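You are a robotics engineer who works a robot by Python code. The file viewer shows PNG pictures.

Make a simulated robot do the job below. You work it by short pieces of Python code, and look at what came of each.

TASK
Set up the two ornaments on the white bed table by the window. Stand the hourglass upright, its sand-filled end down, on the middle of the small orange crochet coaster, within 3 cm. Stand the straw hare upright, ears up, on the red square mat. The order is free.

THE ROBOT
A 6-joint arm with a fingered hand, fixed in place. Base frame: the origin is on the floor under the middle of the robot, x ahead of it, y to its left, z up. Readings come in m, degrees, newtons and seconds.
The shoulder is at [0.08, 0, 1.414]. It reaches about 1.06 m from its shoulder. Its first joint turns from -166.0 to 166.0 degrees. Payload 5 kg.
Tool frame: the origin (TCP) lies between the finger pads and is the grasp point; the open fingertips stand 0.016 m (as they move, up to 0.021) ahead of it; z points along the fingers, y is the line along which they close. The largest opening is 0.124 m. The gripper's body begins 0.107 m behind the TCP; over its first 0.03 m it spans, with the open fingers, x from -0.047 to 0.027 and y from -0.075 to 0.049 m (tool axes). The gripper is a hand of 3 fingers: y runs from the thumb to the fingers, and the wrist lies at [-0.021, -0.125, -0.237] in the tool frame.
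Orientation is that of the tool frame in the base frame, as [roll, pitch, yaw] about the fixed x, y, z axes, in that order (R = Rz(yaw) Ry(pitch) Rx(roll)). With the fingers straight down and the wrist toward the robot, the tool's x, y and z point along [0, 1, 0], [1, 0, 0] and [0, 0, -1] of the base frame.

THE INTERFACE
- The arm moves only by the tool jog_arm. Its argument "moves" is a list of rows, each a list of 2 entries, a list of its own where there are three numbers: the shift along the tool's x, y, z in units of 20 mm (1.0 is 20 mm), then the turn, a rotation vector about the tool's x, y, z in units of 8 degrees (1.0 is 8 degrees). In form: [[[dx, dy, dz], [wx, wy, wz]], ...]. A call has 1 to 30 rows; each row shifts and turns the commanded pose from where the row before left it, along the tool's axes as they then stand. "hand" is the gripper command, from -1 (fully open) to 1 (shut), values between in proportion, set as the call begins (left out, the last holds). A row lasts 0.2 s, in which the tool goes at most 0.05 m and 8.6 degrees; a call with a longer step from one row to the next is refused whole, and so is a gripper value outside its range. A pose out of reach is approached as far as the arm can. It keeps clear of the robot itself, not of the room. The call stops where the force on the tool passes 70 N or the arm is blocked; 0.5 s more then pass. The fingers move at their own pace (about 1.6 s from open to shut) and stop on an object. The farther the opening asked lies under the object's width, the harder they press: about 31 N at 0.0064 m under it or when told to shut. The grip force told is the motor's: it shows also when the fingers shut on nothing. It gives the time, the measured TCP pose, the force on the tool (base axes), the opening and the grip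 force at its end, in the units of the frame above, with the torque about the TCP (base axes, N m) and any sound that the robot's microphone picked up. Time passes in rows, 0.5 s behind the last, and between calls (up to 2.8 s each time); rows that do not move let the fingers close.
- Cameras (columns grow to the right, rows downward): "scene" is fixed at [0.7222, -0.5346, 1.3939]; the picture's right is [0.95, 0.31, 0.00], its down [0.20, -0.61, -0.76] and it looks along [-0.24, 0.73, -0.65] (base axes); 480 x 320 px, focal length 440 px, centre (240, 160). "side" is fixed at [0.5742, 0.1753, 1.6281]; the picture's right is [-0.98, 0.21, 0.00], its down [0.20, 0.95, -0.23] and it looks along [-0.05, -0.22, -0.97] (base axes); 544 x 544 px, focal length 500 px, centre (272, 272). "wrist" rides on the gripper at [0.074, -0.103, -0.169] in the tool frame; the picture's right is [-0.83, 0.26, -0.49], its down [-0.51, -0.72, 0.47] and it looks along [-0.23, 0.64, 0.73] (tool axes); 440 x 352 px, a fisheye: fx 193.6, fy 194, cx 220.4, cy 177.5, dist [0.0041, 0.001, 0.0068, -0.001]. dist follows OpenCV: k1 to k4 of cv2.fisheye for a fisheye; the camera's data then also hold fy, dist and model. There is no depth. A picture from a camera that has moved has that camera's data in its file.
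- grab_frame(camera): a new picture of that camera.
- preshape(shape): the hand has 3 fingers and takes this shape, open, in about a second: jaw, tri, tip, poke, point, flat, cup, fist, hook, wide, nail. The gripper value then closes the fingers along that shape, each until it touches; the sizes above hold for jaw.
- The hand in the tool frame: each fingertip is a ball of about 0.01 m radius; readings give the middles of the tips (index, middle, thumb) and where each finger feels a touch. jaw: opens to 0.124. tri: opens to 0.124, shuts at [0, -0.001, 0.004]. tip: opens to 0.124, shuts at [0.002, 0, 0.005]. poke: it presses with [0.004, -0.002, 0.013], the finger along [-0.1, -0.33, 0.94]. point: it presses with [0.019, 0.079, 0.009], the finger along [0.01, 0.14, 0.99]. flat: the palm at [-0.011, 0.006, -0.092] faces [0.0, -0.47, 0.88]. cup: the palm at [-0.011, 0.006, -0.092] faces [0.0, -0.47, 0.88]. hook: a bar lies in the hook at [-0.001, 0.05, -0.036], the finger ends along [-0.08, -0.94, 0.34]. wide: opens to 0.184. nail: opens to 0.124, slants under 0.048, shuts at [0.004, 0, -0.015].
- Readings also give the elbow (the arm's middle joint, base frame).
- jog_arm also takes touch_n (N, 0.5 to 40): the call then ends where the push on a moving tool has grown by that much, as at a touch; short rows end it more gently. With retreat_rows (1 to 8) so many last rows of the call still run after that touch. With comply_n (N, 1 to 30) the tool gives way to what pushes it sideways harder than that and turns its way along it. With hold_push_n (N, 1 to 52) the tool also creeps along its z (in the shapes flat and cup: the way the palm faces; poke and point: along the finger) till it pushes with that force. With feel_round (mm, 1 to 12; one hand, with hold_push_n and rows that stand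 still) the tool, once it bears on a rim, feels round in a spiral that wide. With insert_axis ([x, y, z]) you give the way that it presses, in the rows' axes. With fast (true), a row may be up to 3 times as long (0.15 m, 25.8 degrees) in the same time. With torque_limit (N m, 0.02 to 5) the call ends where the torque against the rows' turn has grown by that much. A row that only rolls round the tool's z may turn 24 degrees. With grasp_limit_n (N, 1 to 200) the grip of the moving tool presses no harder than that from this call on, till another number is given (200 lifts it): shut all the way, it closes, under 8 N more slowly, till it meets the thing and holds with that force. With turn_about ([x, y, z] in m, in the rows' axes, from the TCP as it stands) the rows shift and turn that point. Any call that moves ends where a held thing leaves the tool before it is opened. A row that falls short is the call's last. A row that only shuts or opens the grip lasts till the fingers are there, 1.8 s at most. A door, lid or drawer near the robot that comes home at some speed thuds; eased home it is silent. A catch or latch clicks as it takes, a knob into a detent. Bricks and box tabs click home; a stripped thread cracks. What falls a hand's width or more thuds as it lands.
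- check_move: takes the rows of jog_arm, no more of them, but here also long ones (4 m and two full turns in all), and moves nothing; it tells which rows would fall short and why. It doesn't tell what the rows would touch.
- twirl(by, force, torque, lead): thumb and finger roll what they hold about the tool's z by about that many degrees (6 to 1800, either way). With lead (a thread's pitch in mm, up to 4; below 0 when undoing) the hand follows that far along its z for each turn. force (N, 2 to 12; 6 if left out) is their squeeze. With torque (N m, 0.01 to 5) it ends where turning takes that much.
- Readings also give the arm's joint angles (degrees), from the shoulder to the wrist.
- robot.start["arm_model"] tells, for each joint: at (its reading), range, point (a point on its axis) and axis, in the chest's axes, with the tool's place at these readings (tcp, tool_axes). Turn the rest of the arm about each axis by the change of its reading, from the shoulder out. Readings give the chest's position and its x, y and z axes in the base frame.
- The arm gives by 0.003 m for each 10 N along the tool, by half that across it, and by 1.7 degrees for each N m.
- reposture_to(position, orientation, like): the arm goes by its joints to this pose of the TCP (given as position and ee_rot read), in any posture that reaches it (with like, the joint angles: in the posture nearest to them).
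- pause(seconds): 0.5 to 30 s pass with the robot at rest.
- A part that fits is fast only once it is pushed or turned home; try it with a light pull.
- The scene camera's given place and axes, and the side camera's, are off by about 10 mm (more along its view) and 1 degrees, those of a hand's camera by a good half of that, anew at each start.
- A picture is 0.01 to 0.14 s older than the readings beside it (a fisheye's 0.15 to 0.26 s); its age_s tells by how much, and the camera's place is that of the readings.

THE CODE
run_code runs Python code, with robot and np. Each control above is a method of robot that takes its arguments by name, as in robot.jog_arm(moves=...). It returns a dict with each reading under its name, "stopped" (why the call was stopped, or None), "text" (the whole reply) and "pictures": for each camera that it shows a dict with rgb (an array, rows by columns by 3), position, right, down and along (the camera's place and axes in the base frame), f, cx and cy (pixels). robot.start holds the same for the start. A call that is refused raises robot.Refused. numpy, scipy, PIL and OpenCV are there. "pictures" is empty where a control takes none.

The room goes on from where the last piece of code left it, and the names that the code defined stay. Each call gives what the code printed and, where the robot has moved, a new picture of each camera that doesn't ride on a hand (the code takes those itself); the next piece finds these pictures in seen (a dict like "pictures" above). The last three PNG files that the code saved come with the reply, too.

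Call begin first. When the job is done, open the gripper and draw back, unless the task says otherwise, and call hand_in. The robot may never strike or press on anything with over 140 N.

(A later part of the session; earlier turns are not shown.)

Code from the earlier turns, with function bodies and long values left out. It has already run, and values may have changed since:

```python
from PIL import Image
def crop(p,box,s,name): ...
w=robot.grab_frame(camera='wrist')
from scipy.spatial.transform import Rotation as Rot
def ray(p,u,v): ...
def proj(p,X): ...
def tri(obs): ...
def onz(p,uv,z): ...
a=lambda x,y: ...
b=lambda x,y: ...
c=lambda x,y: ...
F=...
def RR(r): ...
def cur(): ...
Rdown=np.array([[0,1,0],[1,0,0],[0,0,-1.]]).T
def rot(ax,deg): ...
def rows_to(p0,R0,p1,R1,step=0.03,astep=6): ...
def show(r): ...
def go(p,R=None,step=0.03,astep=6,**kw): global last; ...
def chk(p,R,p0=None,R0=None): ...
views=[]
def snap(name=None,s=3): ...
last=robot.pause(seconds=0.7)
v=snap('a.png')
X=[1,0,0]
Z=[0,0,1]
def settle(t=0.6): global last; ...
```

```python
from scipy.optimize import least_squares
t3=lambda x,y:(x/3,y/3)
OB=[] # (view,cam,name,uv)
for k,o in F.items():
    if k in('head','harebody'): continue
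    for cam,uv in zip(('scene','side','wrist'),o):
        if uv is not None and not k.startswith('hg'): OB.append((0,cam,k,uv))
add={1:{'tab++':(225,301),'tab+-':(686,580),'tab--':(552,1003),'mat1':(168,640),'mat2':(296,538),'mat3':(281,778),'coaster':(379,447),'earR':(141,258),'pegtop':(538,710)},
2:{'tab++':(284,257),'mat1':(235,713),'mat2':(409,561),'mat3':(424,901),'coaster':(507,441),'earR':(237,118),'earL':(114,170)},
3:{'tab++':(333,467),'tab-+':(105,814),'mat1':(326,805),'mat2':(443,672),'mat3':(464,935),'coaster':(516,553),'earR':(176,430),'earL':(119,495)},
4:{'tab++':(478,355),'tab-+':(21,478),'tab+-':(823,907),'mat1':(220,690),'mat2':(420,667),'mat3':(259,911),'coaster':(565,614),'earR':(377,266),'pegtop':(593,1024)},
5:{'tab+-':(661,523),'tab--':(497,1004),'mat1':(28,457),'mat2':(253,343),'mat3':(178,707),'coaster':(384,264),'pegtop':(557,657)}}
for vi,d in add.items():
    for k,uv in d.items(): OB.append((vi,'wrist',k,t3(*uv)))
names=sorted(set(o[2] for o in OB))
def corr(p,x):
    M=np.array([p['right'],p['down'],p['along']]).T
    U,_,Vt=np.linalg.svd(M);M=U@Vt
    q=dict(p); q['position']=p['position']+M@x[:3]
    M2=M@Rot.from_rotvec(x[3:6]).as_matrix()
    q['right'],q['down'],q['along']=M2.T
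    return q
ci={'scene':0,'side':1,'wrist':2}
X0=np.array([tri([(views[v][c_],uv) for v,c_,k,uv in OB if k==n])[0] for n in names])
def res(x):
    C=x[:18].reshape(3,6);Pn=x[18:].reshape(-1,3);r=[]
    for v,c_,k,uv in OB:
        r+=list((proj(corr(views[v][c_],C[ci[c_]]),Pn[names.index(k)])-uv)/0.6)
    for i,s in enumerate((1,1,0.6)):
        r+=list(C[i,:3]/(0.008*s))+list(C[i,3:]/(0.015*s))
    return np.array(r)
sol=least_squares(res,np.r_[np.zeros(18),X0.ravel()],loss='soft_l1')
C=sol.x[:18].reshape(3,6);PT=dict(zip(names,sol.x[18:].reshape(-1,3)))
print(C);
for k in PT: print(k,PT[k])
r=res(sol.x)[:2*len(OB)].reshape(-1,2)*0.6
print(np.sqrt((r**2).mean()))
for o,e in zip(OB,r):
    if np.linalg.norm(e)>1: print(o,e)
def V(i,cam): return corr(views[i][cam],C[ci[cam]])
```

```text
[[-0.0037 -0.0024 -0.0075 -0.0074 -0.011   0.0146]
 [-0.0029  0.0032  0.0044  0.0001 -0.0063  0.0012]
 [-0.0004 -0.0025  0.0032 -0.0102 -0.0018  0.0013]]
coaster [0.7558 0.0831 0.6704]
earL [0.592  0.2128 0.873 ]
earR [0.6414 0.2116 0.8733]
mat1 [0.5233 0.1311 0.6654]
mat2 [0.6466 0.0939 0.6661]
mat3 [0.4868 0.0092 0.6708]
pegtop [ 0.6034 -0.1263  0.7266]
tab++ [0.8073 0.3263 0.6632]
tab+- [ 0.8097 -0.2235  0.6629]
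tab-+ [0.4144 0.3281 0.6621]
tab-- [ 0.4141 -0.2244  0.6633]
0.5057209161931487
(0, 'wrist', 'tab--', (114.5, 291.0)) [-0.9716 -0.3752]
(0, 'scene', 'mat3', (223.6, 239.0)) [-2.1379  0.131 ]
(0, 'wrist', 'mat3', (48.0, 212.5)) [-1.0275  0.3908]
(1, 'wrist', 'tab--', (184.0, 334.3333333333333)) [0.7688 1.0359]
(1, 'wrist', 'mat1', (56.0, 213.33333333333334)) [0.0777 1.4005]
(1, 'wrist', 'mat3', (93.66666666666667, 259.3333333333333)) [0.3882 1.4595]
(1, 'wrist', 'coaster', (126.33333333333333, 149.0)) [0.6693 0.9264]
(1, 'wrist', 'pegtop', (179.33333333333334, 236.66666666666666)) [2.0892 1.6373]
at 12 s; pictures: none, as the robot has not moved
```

```python
OB=[o for o in OB if o[0]!=1 and not(o[1]=='scene' and o[2]=='mat3')]
sol=least_squares(res,sol.x,loss='soft_l1')
C=sol.x[:18].reshape(3,6);PT=dict(zip(names,sol.x[18:].reshape(-1,3)))
print(C)
for k in PT: print(k,PT[k])
r=res(sol.x)[:2*len(OB)].reshape(-1,2)*0.6;print(np.sqrt((r**2).mean()))
from PIL import ImageDraw
def tile(p,cen,half,s,curves=(),pts=()):
    u,v=proj(p,cen); x0,y0=int(u-half),int(v-half)
    im=Image.fromarray(p['rgb']).crop((x0,y0,x0+2*half,y0+2*half)).resize((2*half*s,2*half*s),Image.BICUBIC)
    d=ImageDraw.Draw(im)
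    for cv in curves:
        q=[tuple((proj(p,x)-[x0,y0])*s) for x in cv]; d.line(q,fill=(0,255,255),width=1)
    for x in pts:
        q=(proj(p,x)-[x0,y0])*s; d.ellipse([q[0]-3,q[1]-3,q[0]+3,q[1]+3],outline=(0,255,0))
    return im,(x0,y0)
def mosaic(ims,nc,name):
    w_=max(i.width for i in ims);h_=max(i.height for i in ims);nr=(len(ims)+nc-1)//nc
    M=Image.new('RGB',(w_*nc,h_*nr))
    for k,i in enumerate(ims): M.paste(i,((k%nc)*w_,(k//nc)*h_))
    M.save(name)
cen=[0.597,-0.008,0.69]
TL=[(0,'side'),(0,'scene'),(4,'wrist'),(5,'wrist')]
T=[tile(V(*t),cen,50,7) for t in TL]
print([t[1] for t in T]); mosaic([t[0] for t in T],2,'a.png')
```

```text
[[-0.0039  0.0012 -0.0063 -0.0034 -0.0113  0.0134]
 [-0.0035  0.0024  0.0044 -0.0003 -0.0051  0.0003]
 [ 0.0003 -0.0013  0.0031 -0.0079 -0.0049  0.0028]]
coaster [0.7548 0.0831 0.6709]
earL [0.5913 0.2125 0.8734]
earR [0.6409 0.2112 0.8736]
mat1 [0.5225 0.131  0.6661]
mat2 [0.6458 0.0939 0.6667]
mat3 [0.4859 0.0089 0.6696]
pegtop [ 0.6029 -0.1267  0.7264]
tab++ [0.806  0.3261 0.6648]
tab+- [ 0.8089 -0.2232  0.6631]
tab-+ [0.4137 0.3276 0.6637]
tab-- [ 0.4134 -0.2252  0.6632]
0.3089583355483028
[(194, 243), (220, 202), (97, 233), (65, 127)]
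at 12 s; pictures: a.png
```

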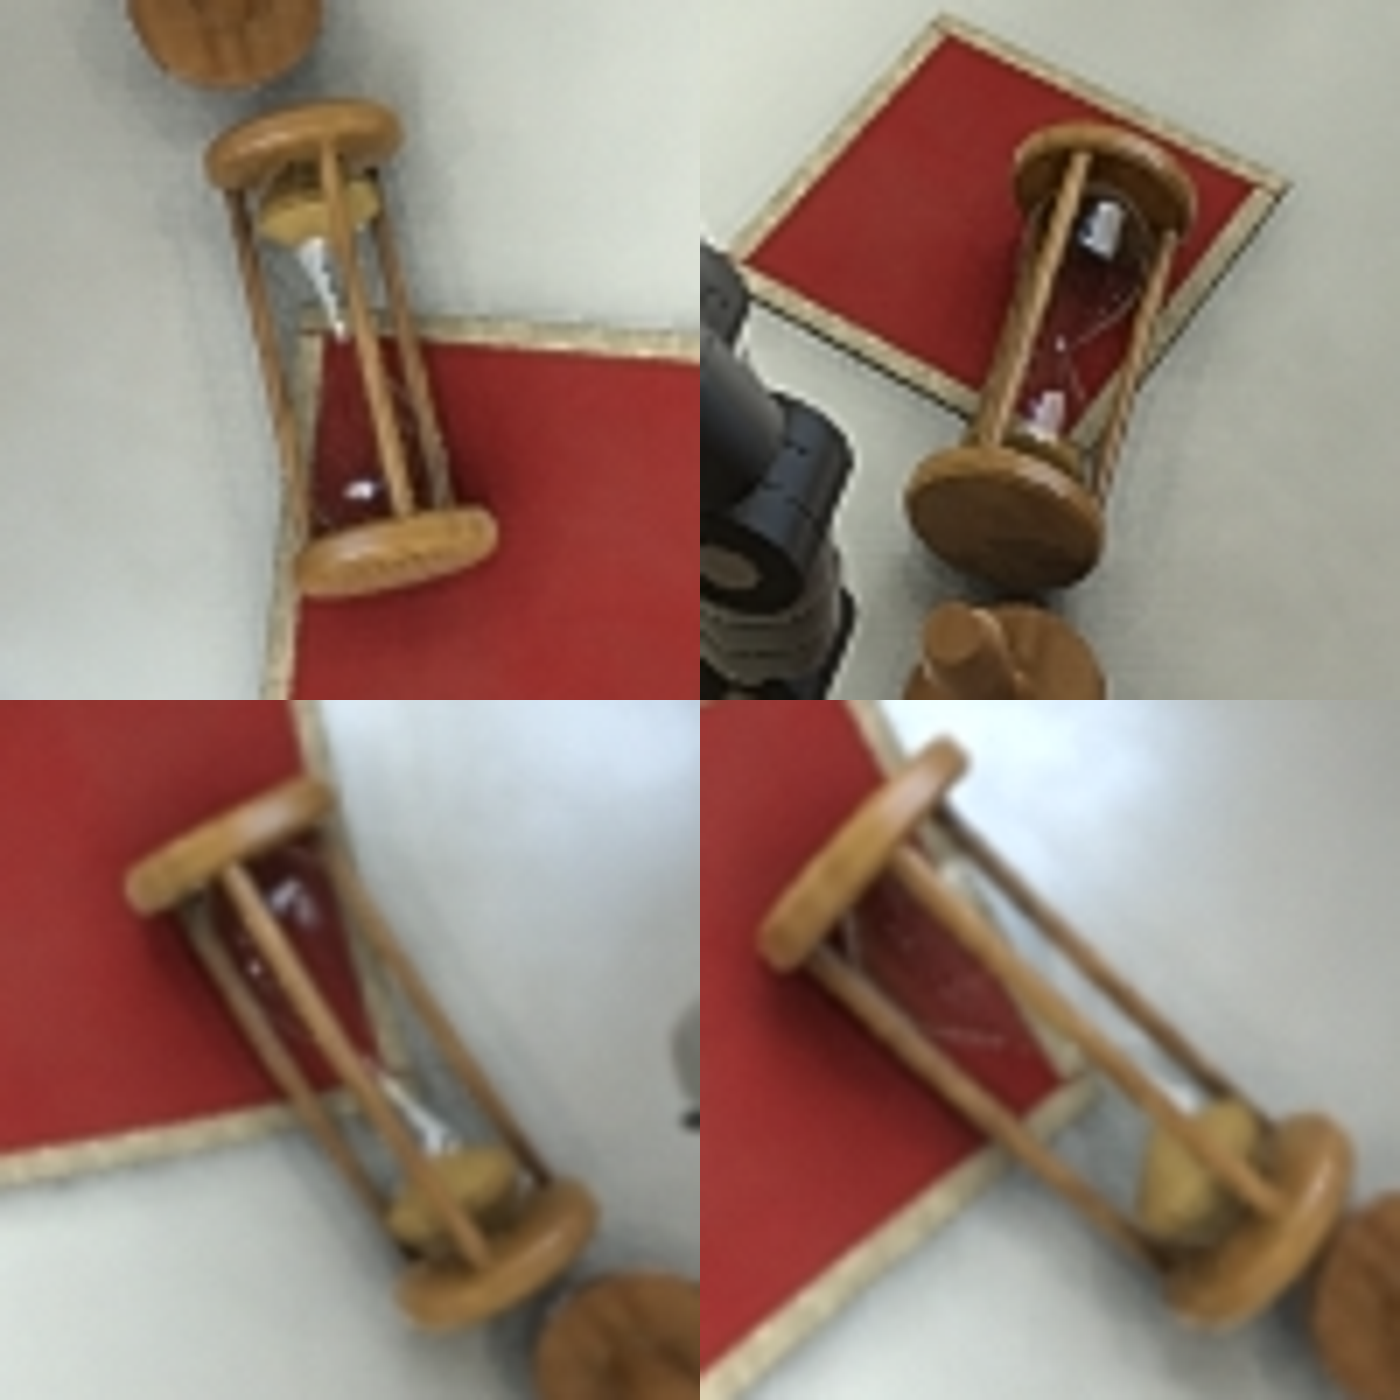

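```python
def m(i,x,y): 
    x0,y0=T[i][1]; return (V(*TL[i]),(x0+(x-700*(i%2))/7,y0+(y-700*(i//2))/7))
A,e=tri([m(0,303,148),m(1,1005,519),m(2,498,1254),m(3,1258,1220)]);print('A',A,e)
B,e=tri([m(0,396,553),m(1,1106,190),m(2,230,845),m(3,864,852)]);print('B',B,e)
ax=(B-A)/np.linalg.norm(B-A);print(ax,np.linalg.norm(B-A))
e1=np.cross(ax,Z);e1/=np.linalg.norm(e1);e2=np.cross(e1,ax)
posts={'top':[m(0,328,150),m(0,403,510),m(1,1081,160),m(1,990,440),m(2,232,872),m(2,482,1258),m(3,905,857),m(3,1270,1205)],
'far':[m(0,236,200),m(0,290,460),m(1,1169,240),m(1,1100,490),m(2,355,905),m(2,540,1170),m(3,945,820),m(3,1230,1095)],
'near':[m(0,385,230),m(0,440,490),m(2,195,930),m(2,380,1220),m(3,820,975),m(3,1140,1245)]}
PP={}
for k,ob in posts.items():
    def f(x):
        out=[]
        for p,uv in ob:
            o,d=ray(p,*uv);n=np.cross(d,ax);n/=np.linalg.norm(n);out.append((A+x[0]*e1+x[1]*e2-o)@n)
        return out
    s_=least_squares(f,[0,0]);PP[k]=s_.x;print(k,s_.x,np.hypot(*s_.x),np.degrees(np.arctan2(s_.x[1],s_.x[0])),s_.fun)
def circ(c_,n,r_):
    n=np.array(n,float);u=np.cross(n,[0.3,0.5,0.7]);u/=np.linalg.norm(u);v_=np.cross(n,u)
    return [c_+r_*(np.cos(t)*u+np.sin(t)*v_) for t in np.linspace(0,2*np.pi,40)]
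cv=[circ(c_+s*0.0045*ax,ax,0.026) for c_ in(A,B) for s in(-1,1)]+[[A+x[0]*e1+x[1]*e2+t*(B-A) for t in np.linspace(0,1,8)] for x in PP.values()]
mosaic([tile(V(*t),cen,50,7,cv)[0] for t in TL],2,'a.png')
```

```text
A [ 0.599  -0.0668  0.6917] [0.0006 0.0005 0.0009 0.0004]
B [0.5968 0.0487 0.6966] [0.0005 0.0011 0.0004 0.0006]
[-0.0189  0.9989  0.0424] 0.11562665917173812
top [-0.0058  0.0213] 0.022052520260712468 105.22995478583088 [ 0.0007 -0.0008 -0.0005  0.0005 -0.0003  0.0006 -0.0004  0.0003]
far [ 0.0217 -0.0076] 0.023001957303691995 -19.305959223440016 [ 0.0001 -0.0005 -0.0001 -0.0003  0.0015 -0.0003  0.0001 -0.0006]
near [-0.0166 -0.019 ] 0.025216354615750156 -131.22891212652831 [-0.     -0.0012  0.0003  0.0011  0.001  -0.0012]
at 12 s; pictures: a.png
```

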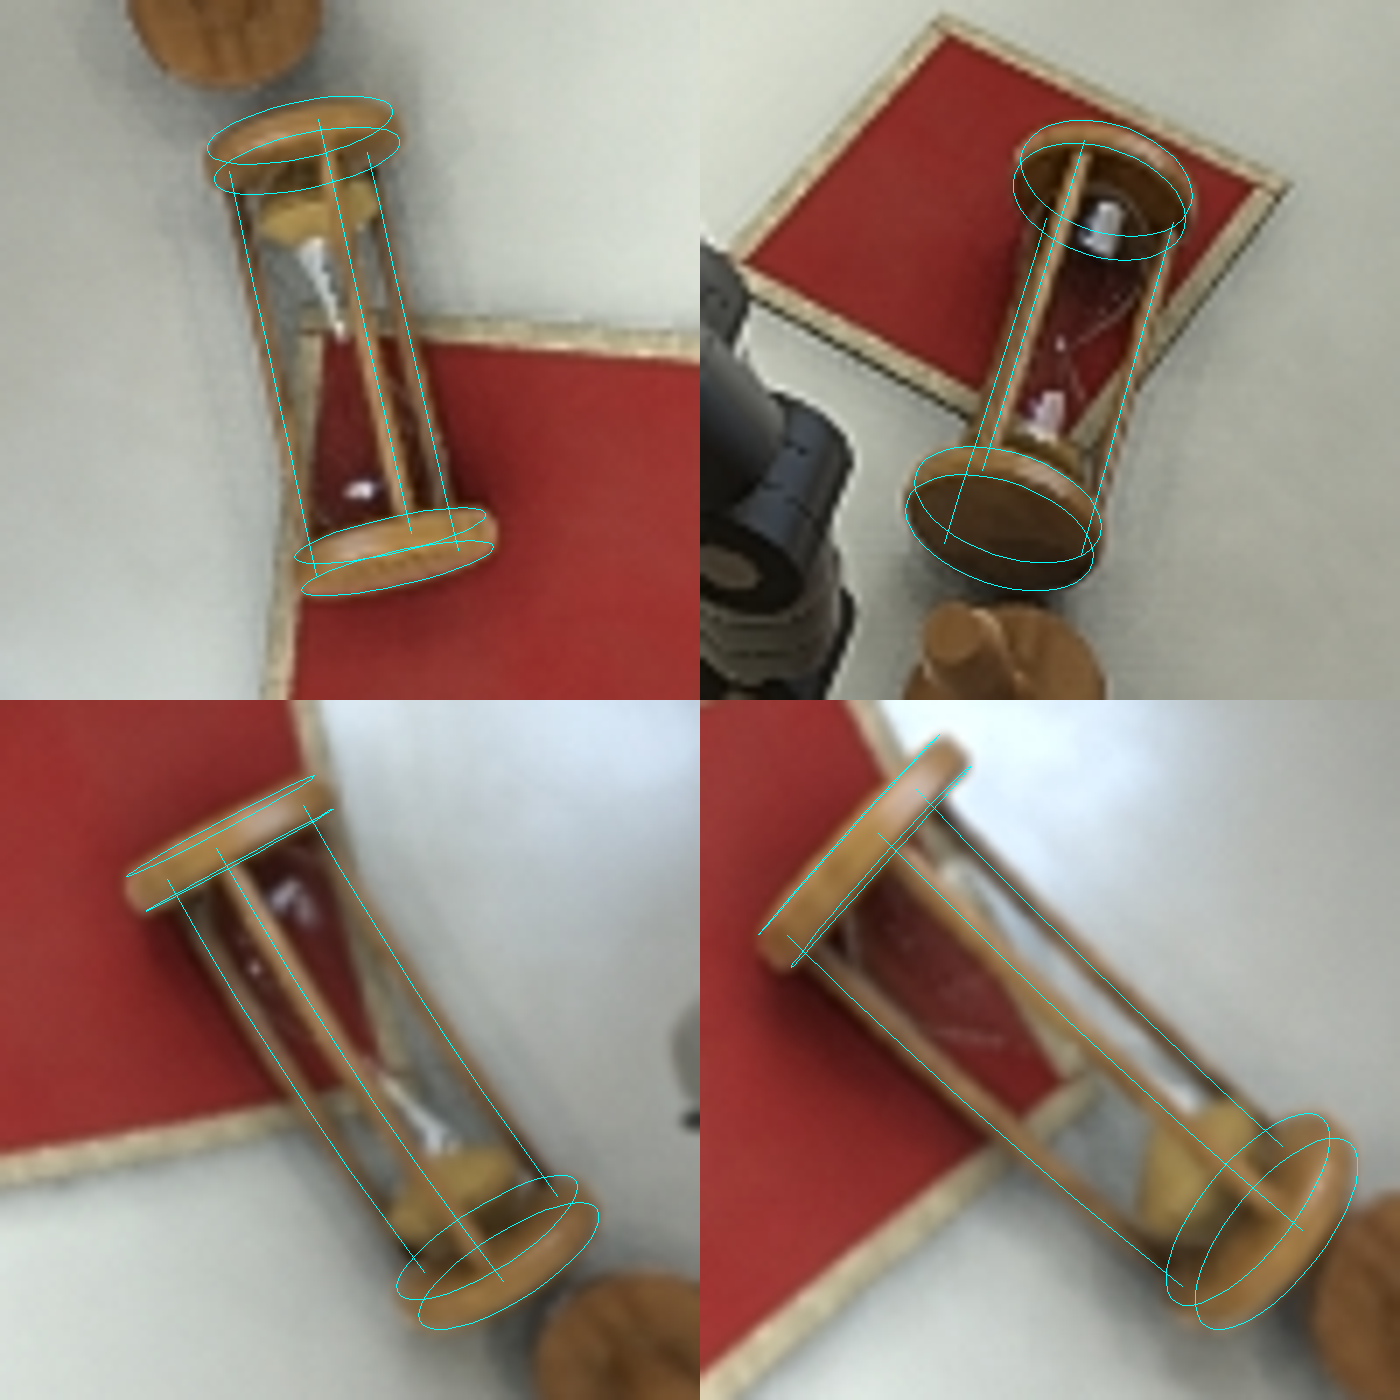

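```python
go([0.60,-0.12,0.92],rot(X,-25)@Rdown)
go([0.62,-0.25,1.05],rot(X,-40)@Rdown)
def hand(h,n=8,**kw):
    global last
    last=robot.jog_arm(moves=[[[0,0,0],[0,0,0]]]*n,hand=h,**kw); show(last); return last
ims=[]
for h in(-0.4,0.15):
    hand(h); v=snap(); i=len(views)-1
    p,R=cur(); tips=[p+R@np.array(t) for t in last['fingertips']]
    ims.append(tile(V(i,'scene'),p+R@[0,0,-0.05],100,3,pts=tips+[p])[0])
    ims.append(tile(V(i,'wrist'),p+R@[0,0,-0.02],100,3,pts=tips+[p])[0])
mosaic(ims,2,'a.png')
```

```text
t 13.6 pos [0.5991, -0.121, 0.9212] rot [-179.8, 24.9, 89.8] F [-0.8, -0.1, -0.6] T [0.01, -0.01, -0.02] w 0.1237 ff 0.1 stop None
   joints [5.6, 2.4, 0.0, 117.0, -16.6, -78.9, -16.6] elbow [0.1365, -0.0067, 1.0006]
    ['fingertips: [[0.0091, 0.0708, 0.0036], [-0.0156, 0.0712, 0.0046], [0.0005, -0.0715, 0.0024]]', "joints allow a turn about the tool's z of: [100.0, -70.0]"]
t 15.4 pos [0.6202, -0.248, 1.0497] rot [-179.8, 39.8, 90.2] F [-0.4, 0.0, 0.1] T [0.03, -0.04, 0.01] w 0.1237 ff 0.0 stop None
   joints [15.2, 13.9, 0.0, 119.9, -19.6, -85.0, -36.4] elbow [0.2145, -0.0337, 1.0225]
    ['fingertips: [[0.0091, 0.0708, 0.0036], [-0.0156, 0.0712, 0.0046], [0.0005, -0.0715, 0.0024]]', "joints allow a turn about the tool's z of: [120.0, -50.0]"]
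t 18.0 pos [0.6203, -0.2476, 1.0493] rot [-179.9, 39.9, 90.0] F [0.4, -0.1, -0.7] T [0.0, -0.02, -0.04] w 0.0847 ff 0.1 stop None
   joints [15.1, 13.8, 0.0, 119.9, -19.7, -84.9, -36.3] elbow [0.2119, -0.0355, 1.0193]
    ['mean force: [0.07, 0.17, -0.12]', 'fingertips: [[0.008, 0.0528, 0.005], [-0.0147, 0.0527, 0.0055], [0.0001, -0.0539, 0.0024]]', "joints allow a turn about the tool's z of: [120.0, -50.0]"]
view 6
t 20.6 pos [0.6203, -0.2476, 1.0493] rot [-179.9, 39.9, 90.0] F [0.3, 0.0, -0.2] T [0.0, -0.02, 0.0] w 0.0517 ff 0.2 stop None
   joints [15.1, 13.8, 0.0, 119.9, -19.7, -84.9, -36.3] elbow [0.2119, -0.0355, 1.0193]
    ['mean force: [0.02, 0.12, -0.01]', 'fingertips: [[0.0083, 0.035, 0.0043], [-0.0147, 0.0359, 0.0049], [-0.0004, -0.0366, 0.0038]]', "joints allow a turn about the tool's z of: [120.0, -50.0]"]
view 7
at 21 s; pictures: scene, side, a.png
```

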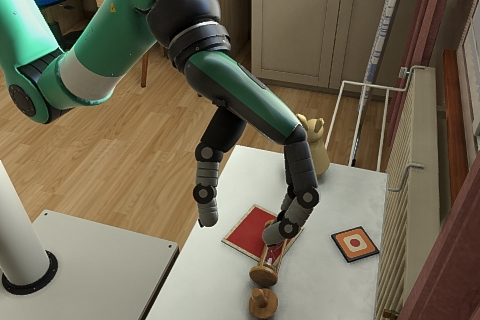

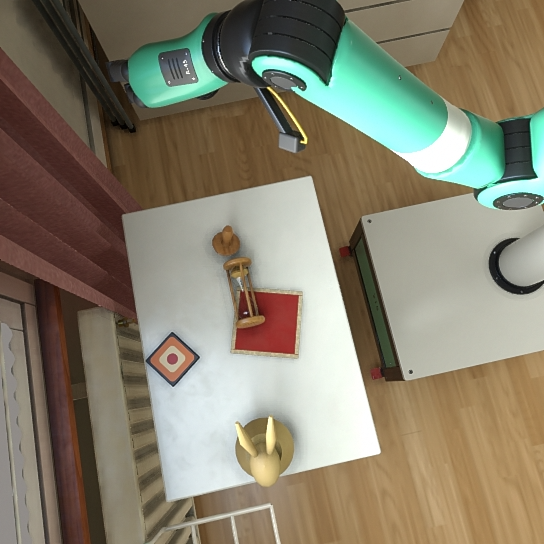

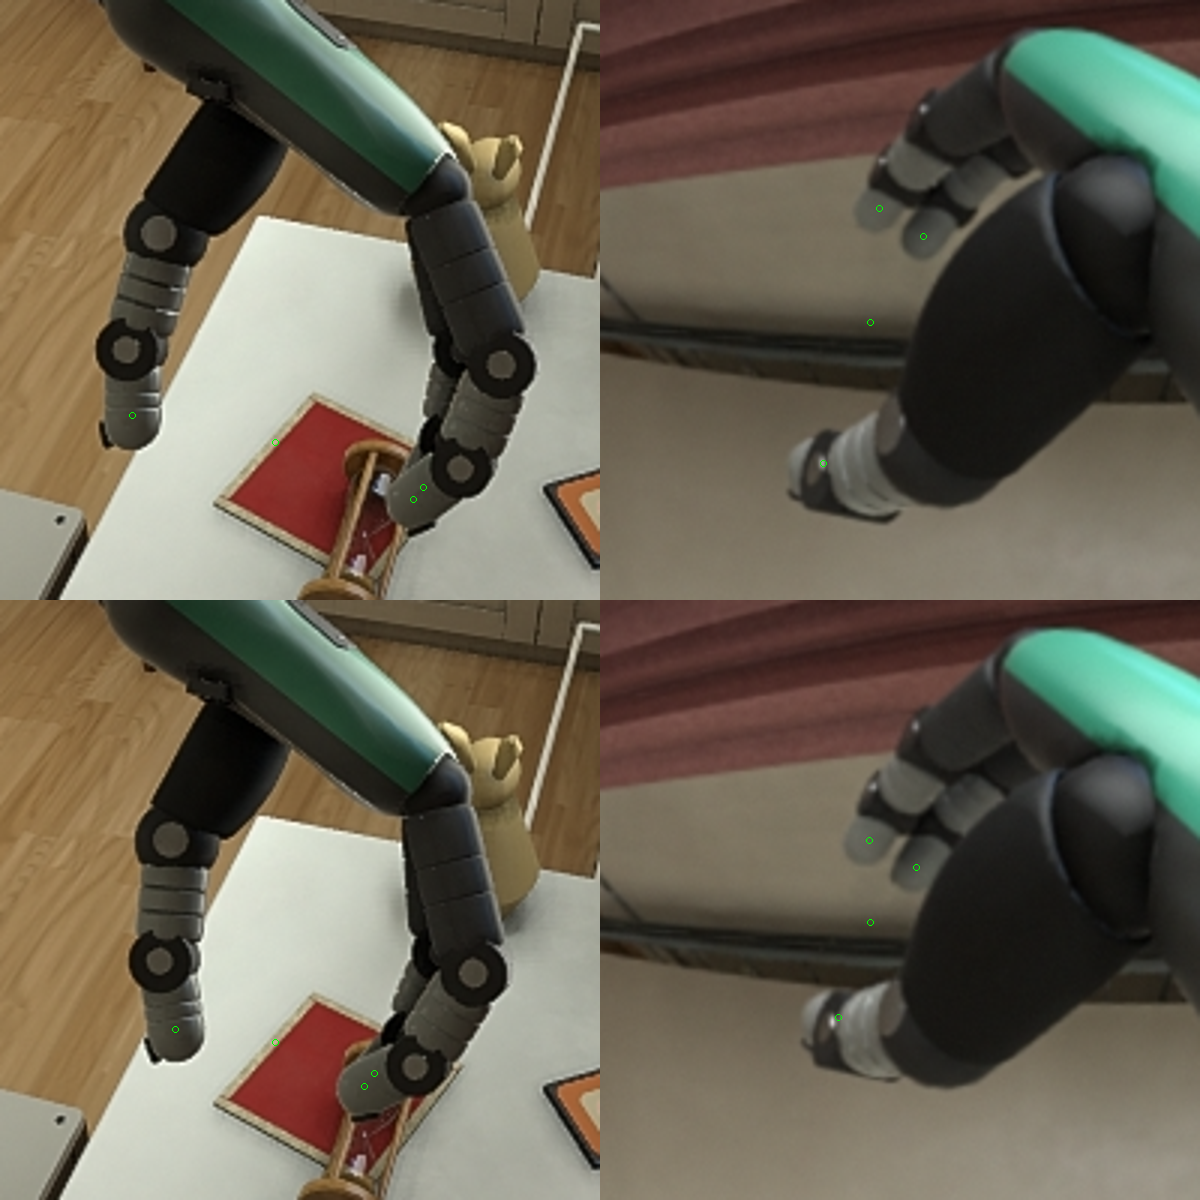

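```python
Mid=(A+B)/2
upr=np.cos(np.radians(105))*e1+np.sin(np.radians(105))*e2
vv=np.cross(ax,upr)
tt=np.radians(25)
zt=-np.sin(tt)*ax-np.cos(tt)*upr
Rg=np.array([np.cross(vv,zt),vv,zt]).T
Pg=Mid+0.031*ax+0.003*upr-0.004*zt
print(Pg,Rg,np.linalg.det(Rg))
def Rplace(phi,t=25):
    h=np.array([np.cos(np.radians(phi)),np.sin(np.radians(phi)),0]);t=np.radians(t)
    z=np.cos(t)*h-np.sin(t)*np.array(Z);y=np.cross(h,Z)
    return np.array([np.cross(y,z),y,z]).T
for nm,q in(('wrist',[-0.021,-0.125,-0.237]),('cam',[0.074,-0.103,-0.169])): print(nm,Pg+Rg@q)
print(chk(Pg,Rg))
for phi in(30,45,60,75):
    print(phi,chk([0.755,0.083,0.765],Rplace(phi),[0.6,0,0.85],Rg))
# curtain edge and radiator
print('curtain edge', [onz(V(3,'wrist'),t3(697,480),z) for z in(0.7,0.75,0.8)])
o1,d1=ray(V(3,'wrist'),*t3(697,480));o2,d2=ray(V(5,'wrist'),*t3(530,345));o3,d3=ray(V(2,'wrist'),*t3(668,462))
for (oa,da),(ob,db) in(((o1,d1),(o2,d2)),((o1,d1),(o3,d3))):
    s_=np.linalg.solve(np.array([da[:2],-db[:2]]).T,(ob-oa)[:2]);print(oa+s_[0]*da,ob+s_[1]*db)
print('radiator hook',tri([(V(2,'wrist'),t3(297,201)),(V(3,'wrist'),t3(336,418)),(V(4,'wrist'),t3(522,308))]))
```

```text
[0.5956 0.0233 0.7019] [[ 0.0919  0.966   0.2418]
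 [ 0.9247  0.0073 -0.3806]
 [-0.3694  0.2586 -0.8926]] 1.0000000000000002
wrist [0.4156 0.0932 0.8889]
cam [0.462  0.1553 0.7988]
every row is in reach
fingertips at the last pose, as now bent (base frame): [[0.632, 0.027, 0.703], [0.63, 0.006, 0.712], [0.561, 0.019, 0.688]]
30 every row is in reach
fingertips at the last pose, as now bent (base frame): [[0.779, 0.054, 0.77], [0.771, 0.049, 0.749], [0.739, 0.115, 0.763]]
45 every row is in reach
fingertips at the last pose, as now bent (base frame): [[0.786, 0.061, 0.77], [0.779, 0.054, 0.749], [0.731, 0.11, 0.763]]
60 every row is in reach
fingertips at the last pose, as now bent (base frame): [[0.79, 0.07, 0.77], [0.785, 0.062, 0.749], [0.724, 0.103, 0.763]]
75 every row is in reach
fingertips at the last pose, as now bent (base frame): [[0.791, 0.08, 0.77], [0.789, 0.07, 0.749], [0.72, 0.094, 0.763]]
curtain edge [array([ 0.844 , -0.0399,  0.7   ]), array([ 0.7935, -0.0489,  0.75  ]), array([ 0.743, -0.058,  0.8  ])]
[ 0.8531 -0.0383  0.691 ] [ 0.8531 -0.0383  0.6377]
[ 0.8638 -0.0363  0.6804] [ 0.8638 -0.0363  0.6317]
radiator hook (array([0.8865, 0.3883, 0.6558]), array([0.0015, 0.0017, 0.0024]))
at 21 s; pictures: scene, side
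```

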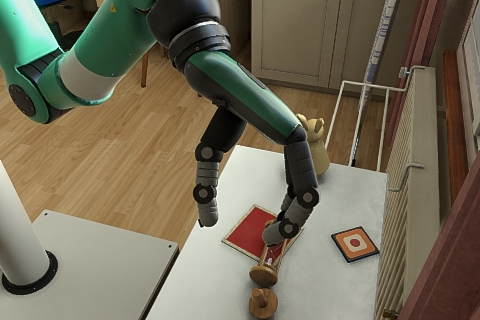

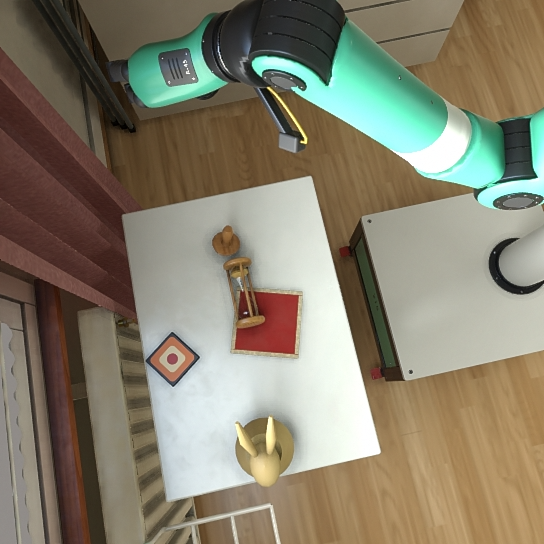

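```python
hand(-0.25,n=4)
go(Pg-0.14*zt,Rg)
go(Pg-0.06*zt,Rg,step=0.015); settle(); show(last)
def look(name='a.png',cen=None,curves=(),half=(70,60,60)):
    v=snap();i=len(views)-1
    p,R=cur(); tips=[p+R@np.array(t) for t in last['fingertips']]
    if cen is None: cen=p
    ims=[tile(V(i,c_),cen,h_,int(700/2/h_),curves,pts=tips)[0] for c_,h_ in zip(('wrist','scene','side'),half)]
    ims.append(Image.fromarray(v['wrist']['rgb']).resize((700,560),Image.BICUBIC))
    mosaic(ims,2,name); return i
look(cen=Pg-0.02*zt,curves=cv)
```

```text
t 22.0 pos [0.6203, -0.2476, 1.0493] rot [-179.9, 39.9, 90.0] F [0.3, -0.4, -0.3] T [0.03, -0.02, 0.03] w 0.0763 ff 0.1 stop None
   joints [15.1, 13.8, 0.0, 119.9, -19.7, -84.9, -36.3] elbow [0.2119, -0.0355, 1.0193]
    ['mean force: [-0.08, 0.11, 0.08]', 'fingertips: [[0.0073, 0.0482, 0.0053], [-0.0151, 0.0478, 0.0047], [-0.0002, -0.0492, 0.004]]', "joints allow a turn about the tool's z of: [120.0, -50.0]"]
t 25.3 pos [0.5626, 0.0745, 0.8248] rot [163.7, 21.8, 84.4] F [-0.1, 1.1, 0.0] T [-0.01, 0.01, -0.04] w 0.0764 ff 0.1 stop None
   joints [-25.6, -10.3, 0.0, 108.7, -43.6, -61.1, 28.6] elbow [0.0479, -0.0133, 0.9939]
    ['fingertips: [[0.0073, 0.0482, 0.0053], [-0.0151, 0.0478, 0.0047], [-0.0002, -0.0492, 0.004]]', "joints allow a turn about the tool's z of: [90.0, -130.0]"]
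t 27.0 pos [0.5794, 0.0458, 0.7569] rot [163.8, 21.6, 84.5] F [-0.8, -0.2, 0.0] T [0.04, -0.06, 0.04] w 0.0764 ff 0.0 stop None
   joints [-19.8, -9.1, 0.0, 96.9, -45.5, -49.5, 32.7] elbow [0.0544, -0.0067, 0.9941]
    ['fingertips: [[0.0073, 0.0482, 0.0053], [-0.0151, 0.0478, 0.0047], [-0.0002, -0.0492, 0.004]]', "joints allow a turn about the tool's z of: [140.0, -200.0]"]
t 27.6 pos [0.5792, 0.0458, 0.7569] rot [163.7, 21.6, 84.4] F [0.1, 0.9, -0.5] T [0.0, -0.03, -0.01] w 0.0764 ff 0.1 stop None
   joints [-19.9, -9.1, 0.0, 96.9, -45.5, -49.5, 32.8] elbow [0.0544, -0.0067, 0.9941]
    ['mean force: [-0.2, 0.01, -0.13]', 'fingertips: [[0.0073, 0.0482, 0.0053], [-0.0151, 0.0478, 0.0047], [-0.0002, -0.0492, 0.004]]']
view 8
at 28 s; pictures: scene, side, a.png
```

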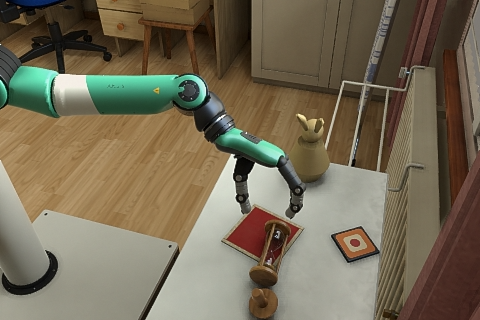

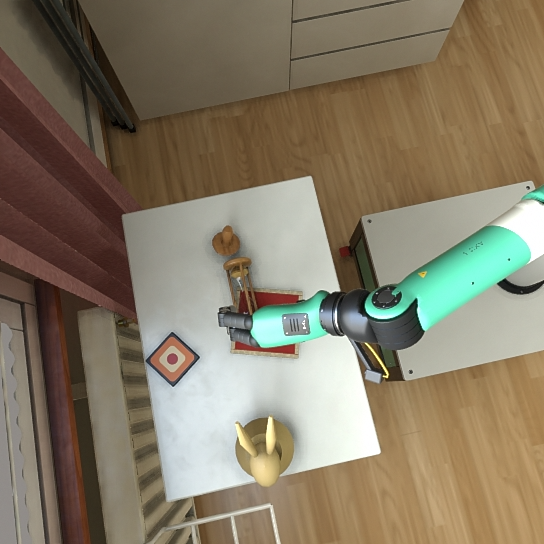

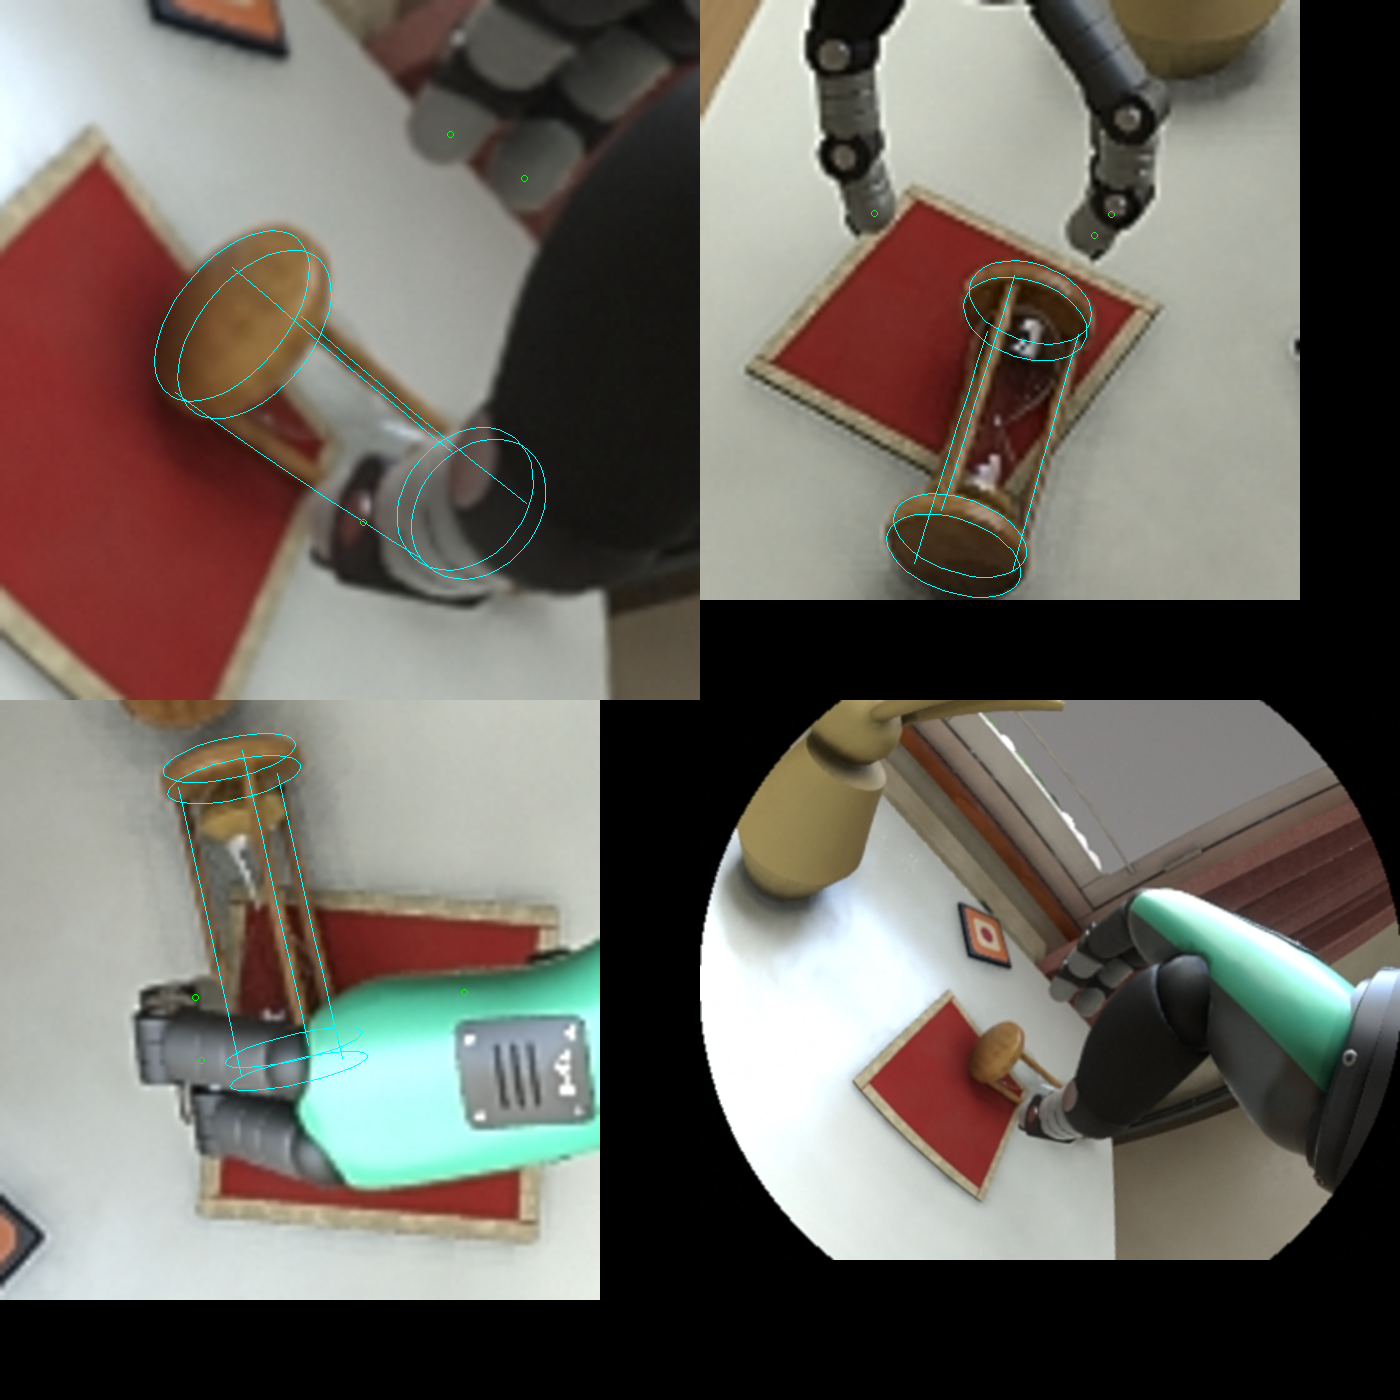

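```python
go(Pg+[0,0,0.001],Rg,step=0.008,touch_n=4); settle(); show(last); print(Pg)
look(curves=cv)
```

```text
t 30.5 pos [0.5968, 0.0245, 0.7021] rot [163.9, 21.7, 84.1] F [0.2, 0.4, 0.3] T [-0.02, 0.0, -0.02] w 0.0764 ff 0.0 stop None
   joints [-15.7, -6.1, 0.0, 85.3, -49.7, -41.0, 38.1] elbow [0.0771, 0.0025, 0.9976]
    ['fingertips: [[0.0073, 0.0482, 0.0053], [-0.0151, 0.0478, 0.0047], [-0.0002, -0.0492, 0.004]]', "joints allow a turn about the tool's z of: [130.0, -200.0]"]
t 31.1 pos [0.5965, 0.0246, 0.7022] rot [163.9, 21.7, 84.1] F [-0.4, 0.1, -0.2] T [-0.03, -0.01, -0.02] w 0.0764 ff 0.1 stop None
   joints [-15.7, -6.1, 0.0, 85.4, -49.7, -41.1, 38.1] elbow [0.0736, -0.0014, 0.9972]
    ['mean force: [-0.13, -0.02, -0.46]', 'fingertips: [[0.0073, 0.0482, 0.0053], [-0.0151, 0.0478, 0.0047], [-0.0002, -0.0492, 0.004]]']
[0.5956 0.0233 0.7019]
view 9
at 31 s; pictures: scene, side, a.png
```

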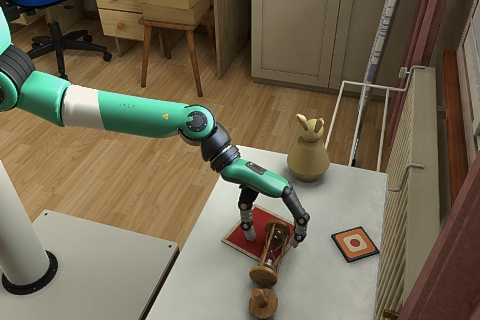

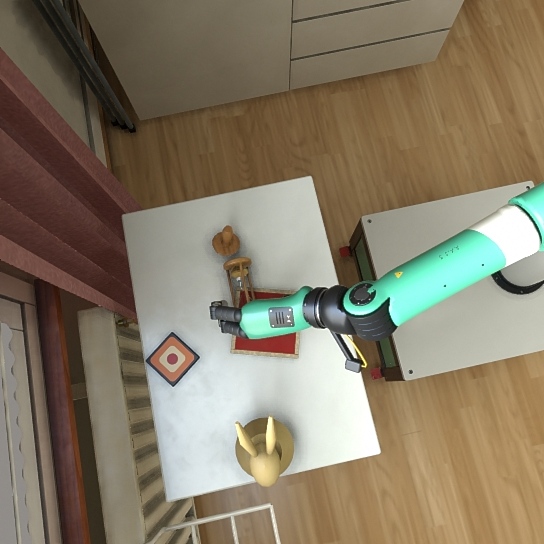

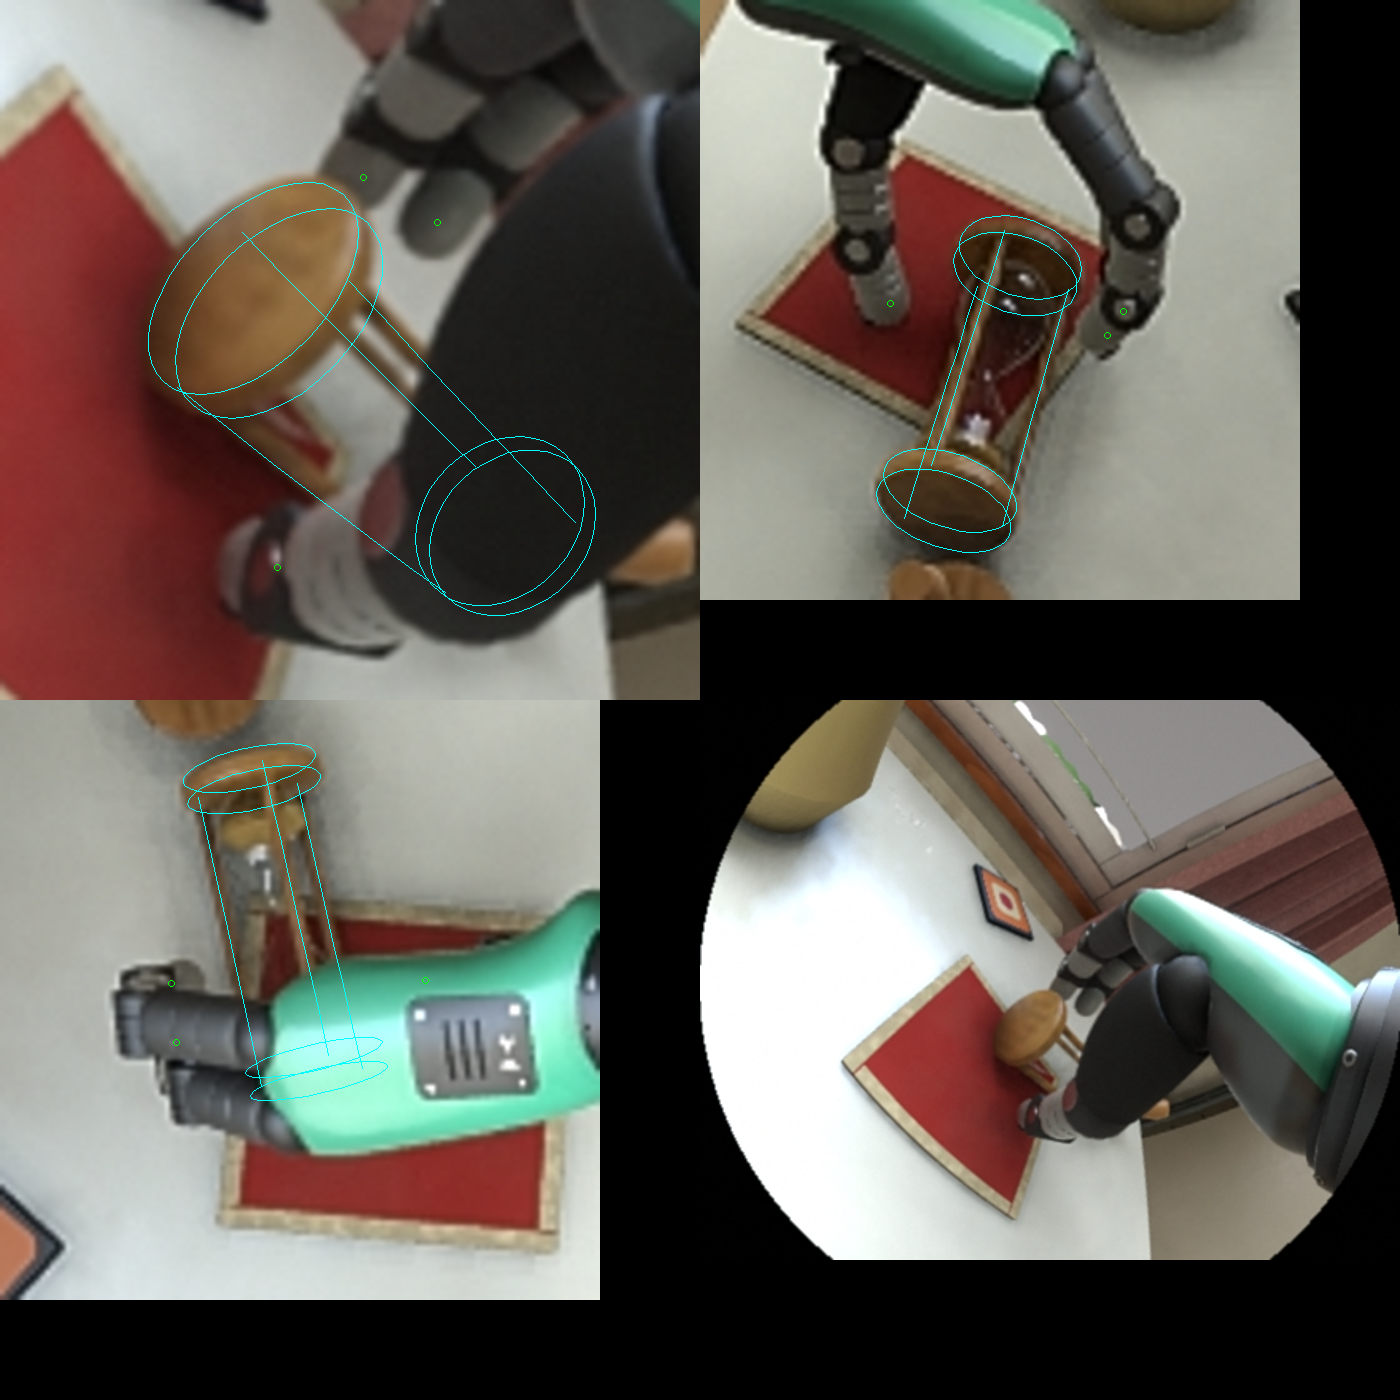

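```python
hand(1,n=12,grasp_limit_n=4)
def tips_in_hg():
    p,R=cur()
    for t in last['fingertips']:
        q=p+R@np.array(t)-Mid; print('a %.4f u %.4f v %.4f'%(q@ax,q@upr,q@vv))
tips_in_hg()
look(curves=cv)
```

```text
t 35.2 pos [0.5964, 0.0246, 0.7024] rot [163.9, 21.7, 84.1] F [-0.2, 0.0, 1.3] T [0.02, 0.04, 0.03] w 0.027 ff 3.0 stop None
   joints [-15.7, -6.1, 0.0, 85.4, -49.6, -41.1, 38.0] elbow [0.0736, -0.0014, 0.9972]
    ['mean force: [-0.13, 0.1, 0.23]', 'fingertips: [[0.0084, 0.0254, 0.0047], [-0.0146, 0.0209, 0.0053], [-0.0002, -0.0269, 0.004]]', 'touch: [[0.0085, 0.0173, 0.0053], [-0.0098, 0.0147, 0.0077], [0.0006, -0.0182, 0.0058]]', "joints allow a turn about the tool's z of: [130.0, -200.0]"]
a 0.0395 u -0.0010 v 0.0263
a 0.0184 u 0.0082 v 0.0217
a 0.0322 u 0.0033 v -0.0260
view 10
at 35 s; pictures: scene, side, a.png
```

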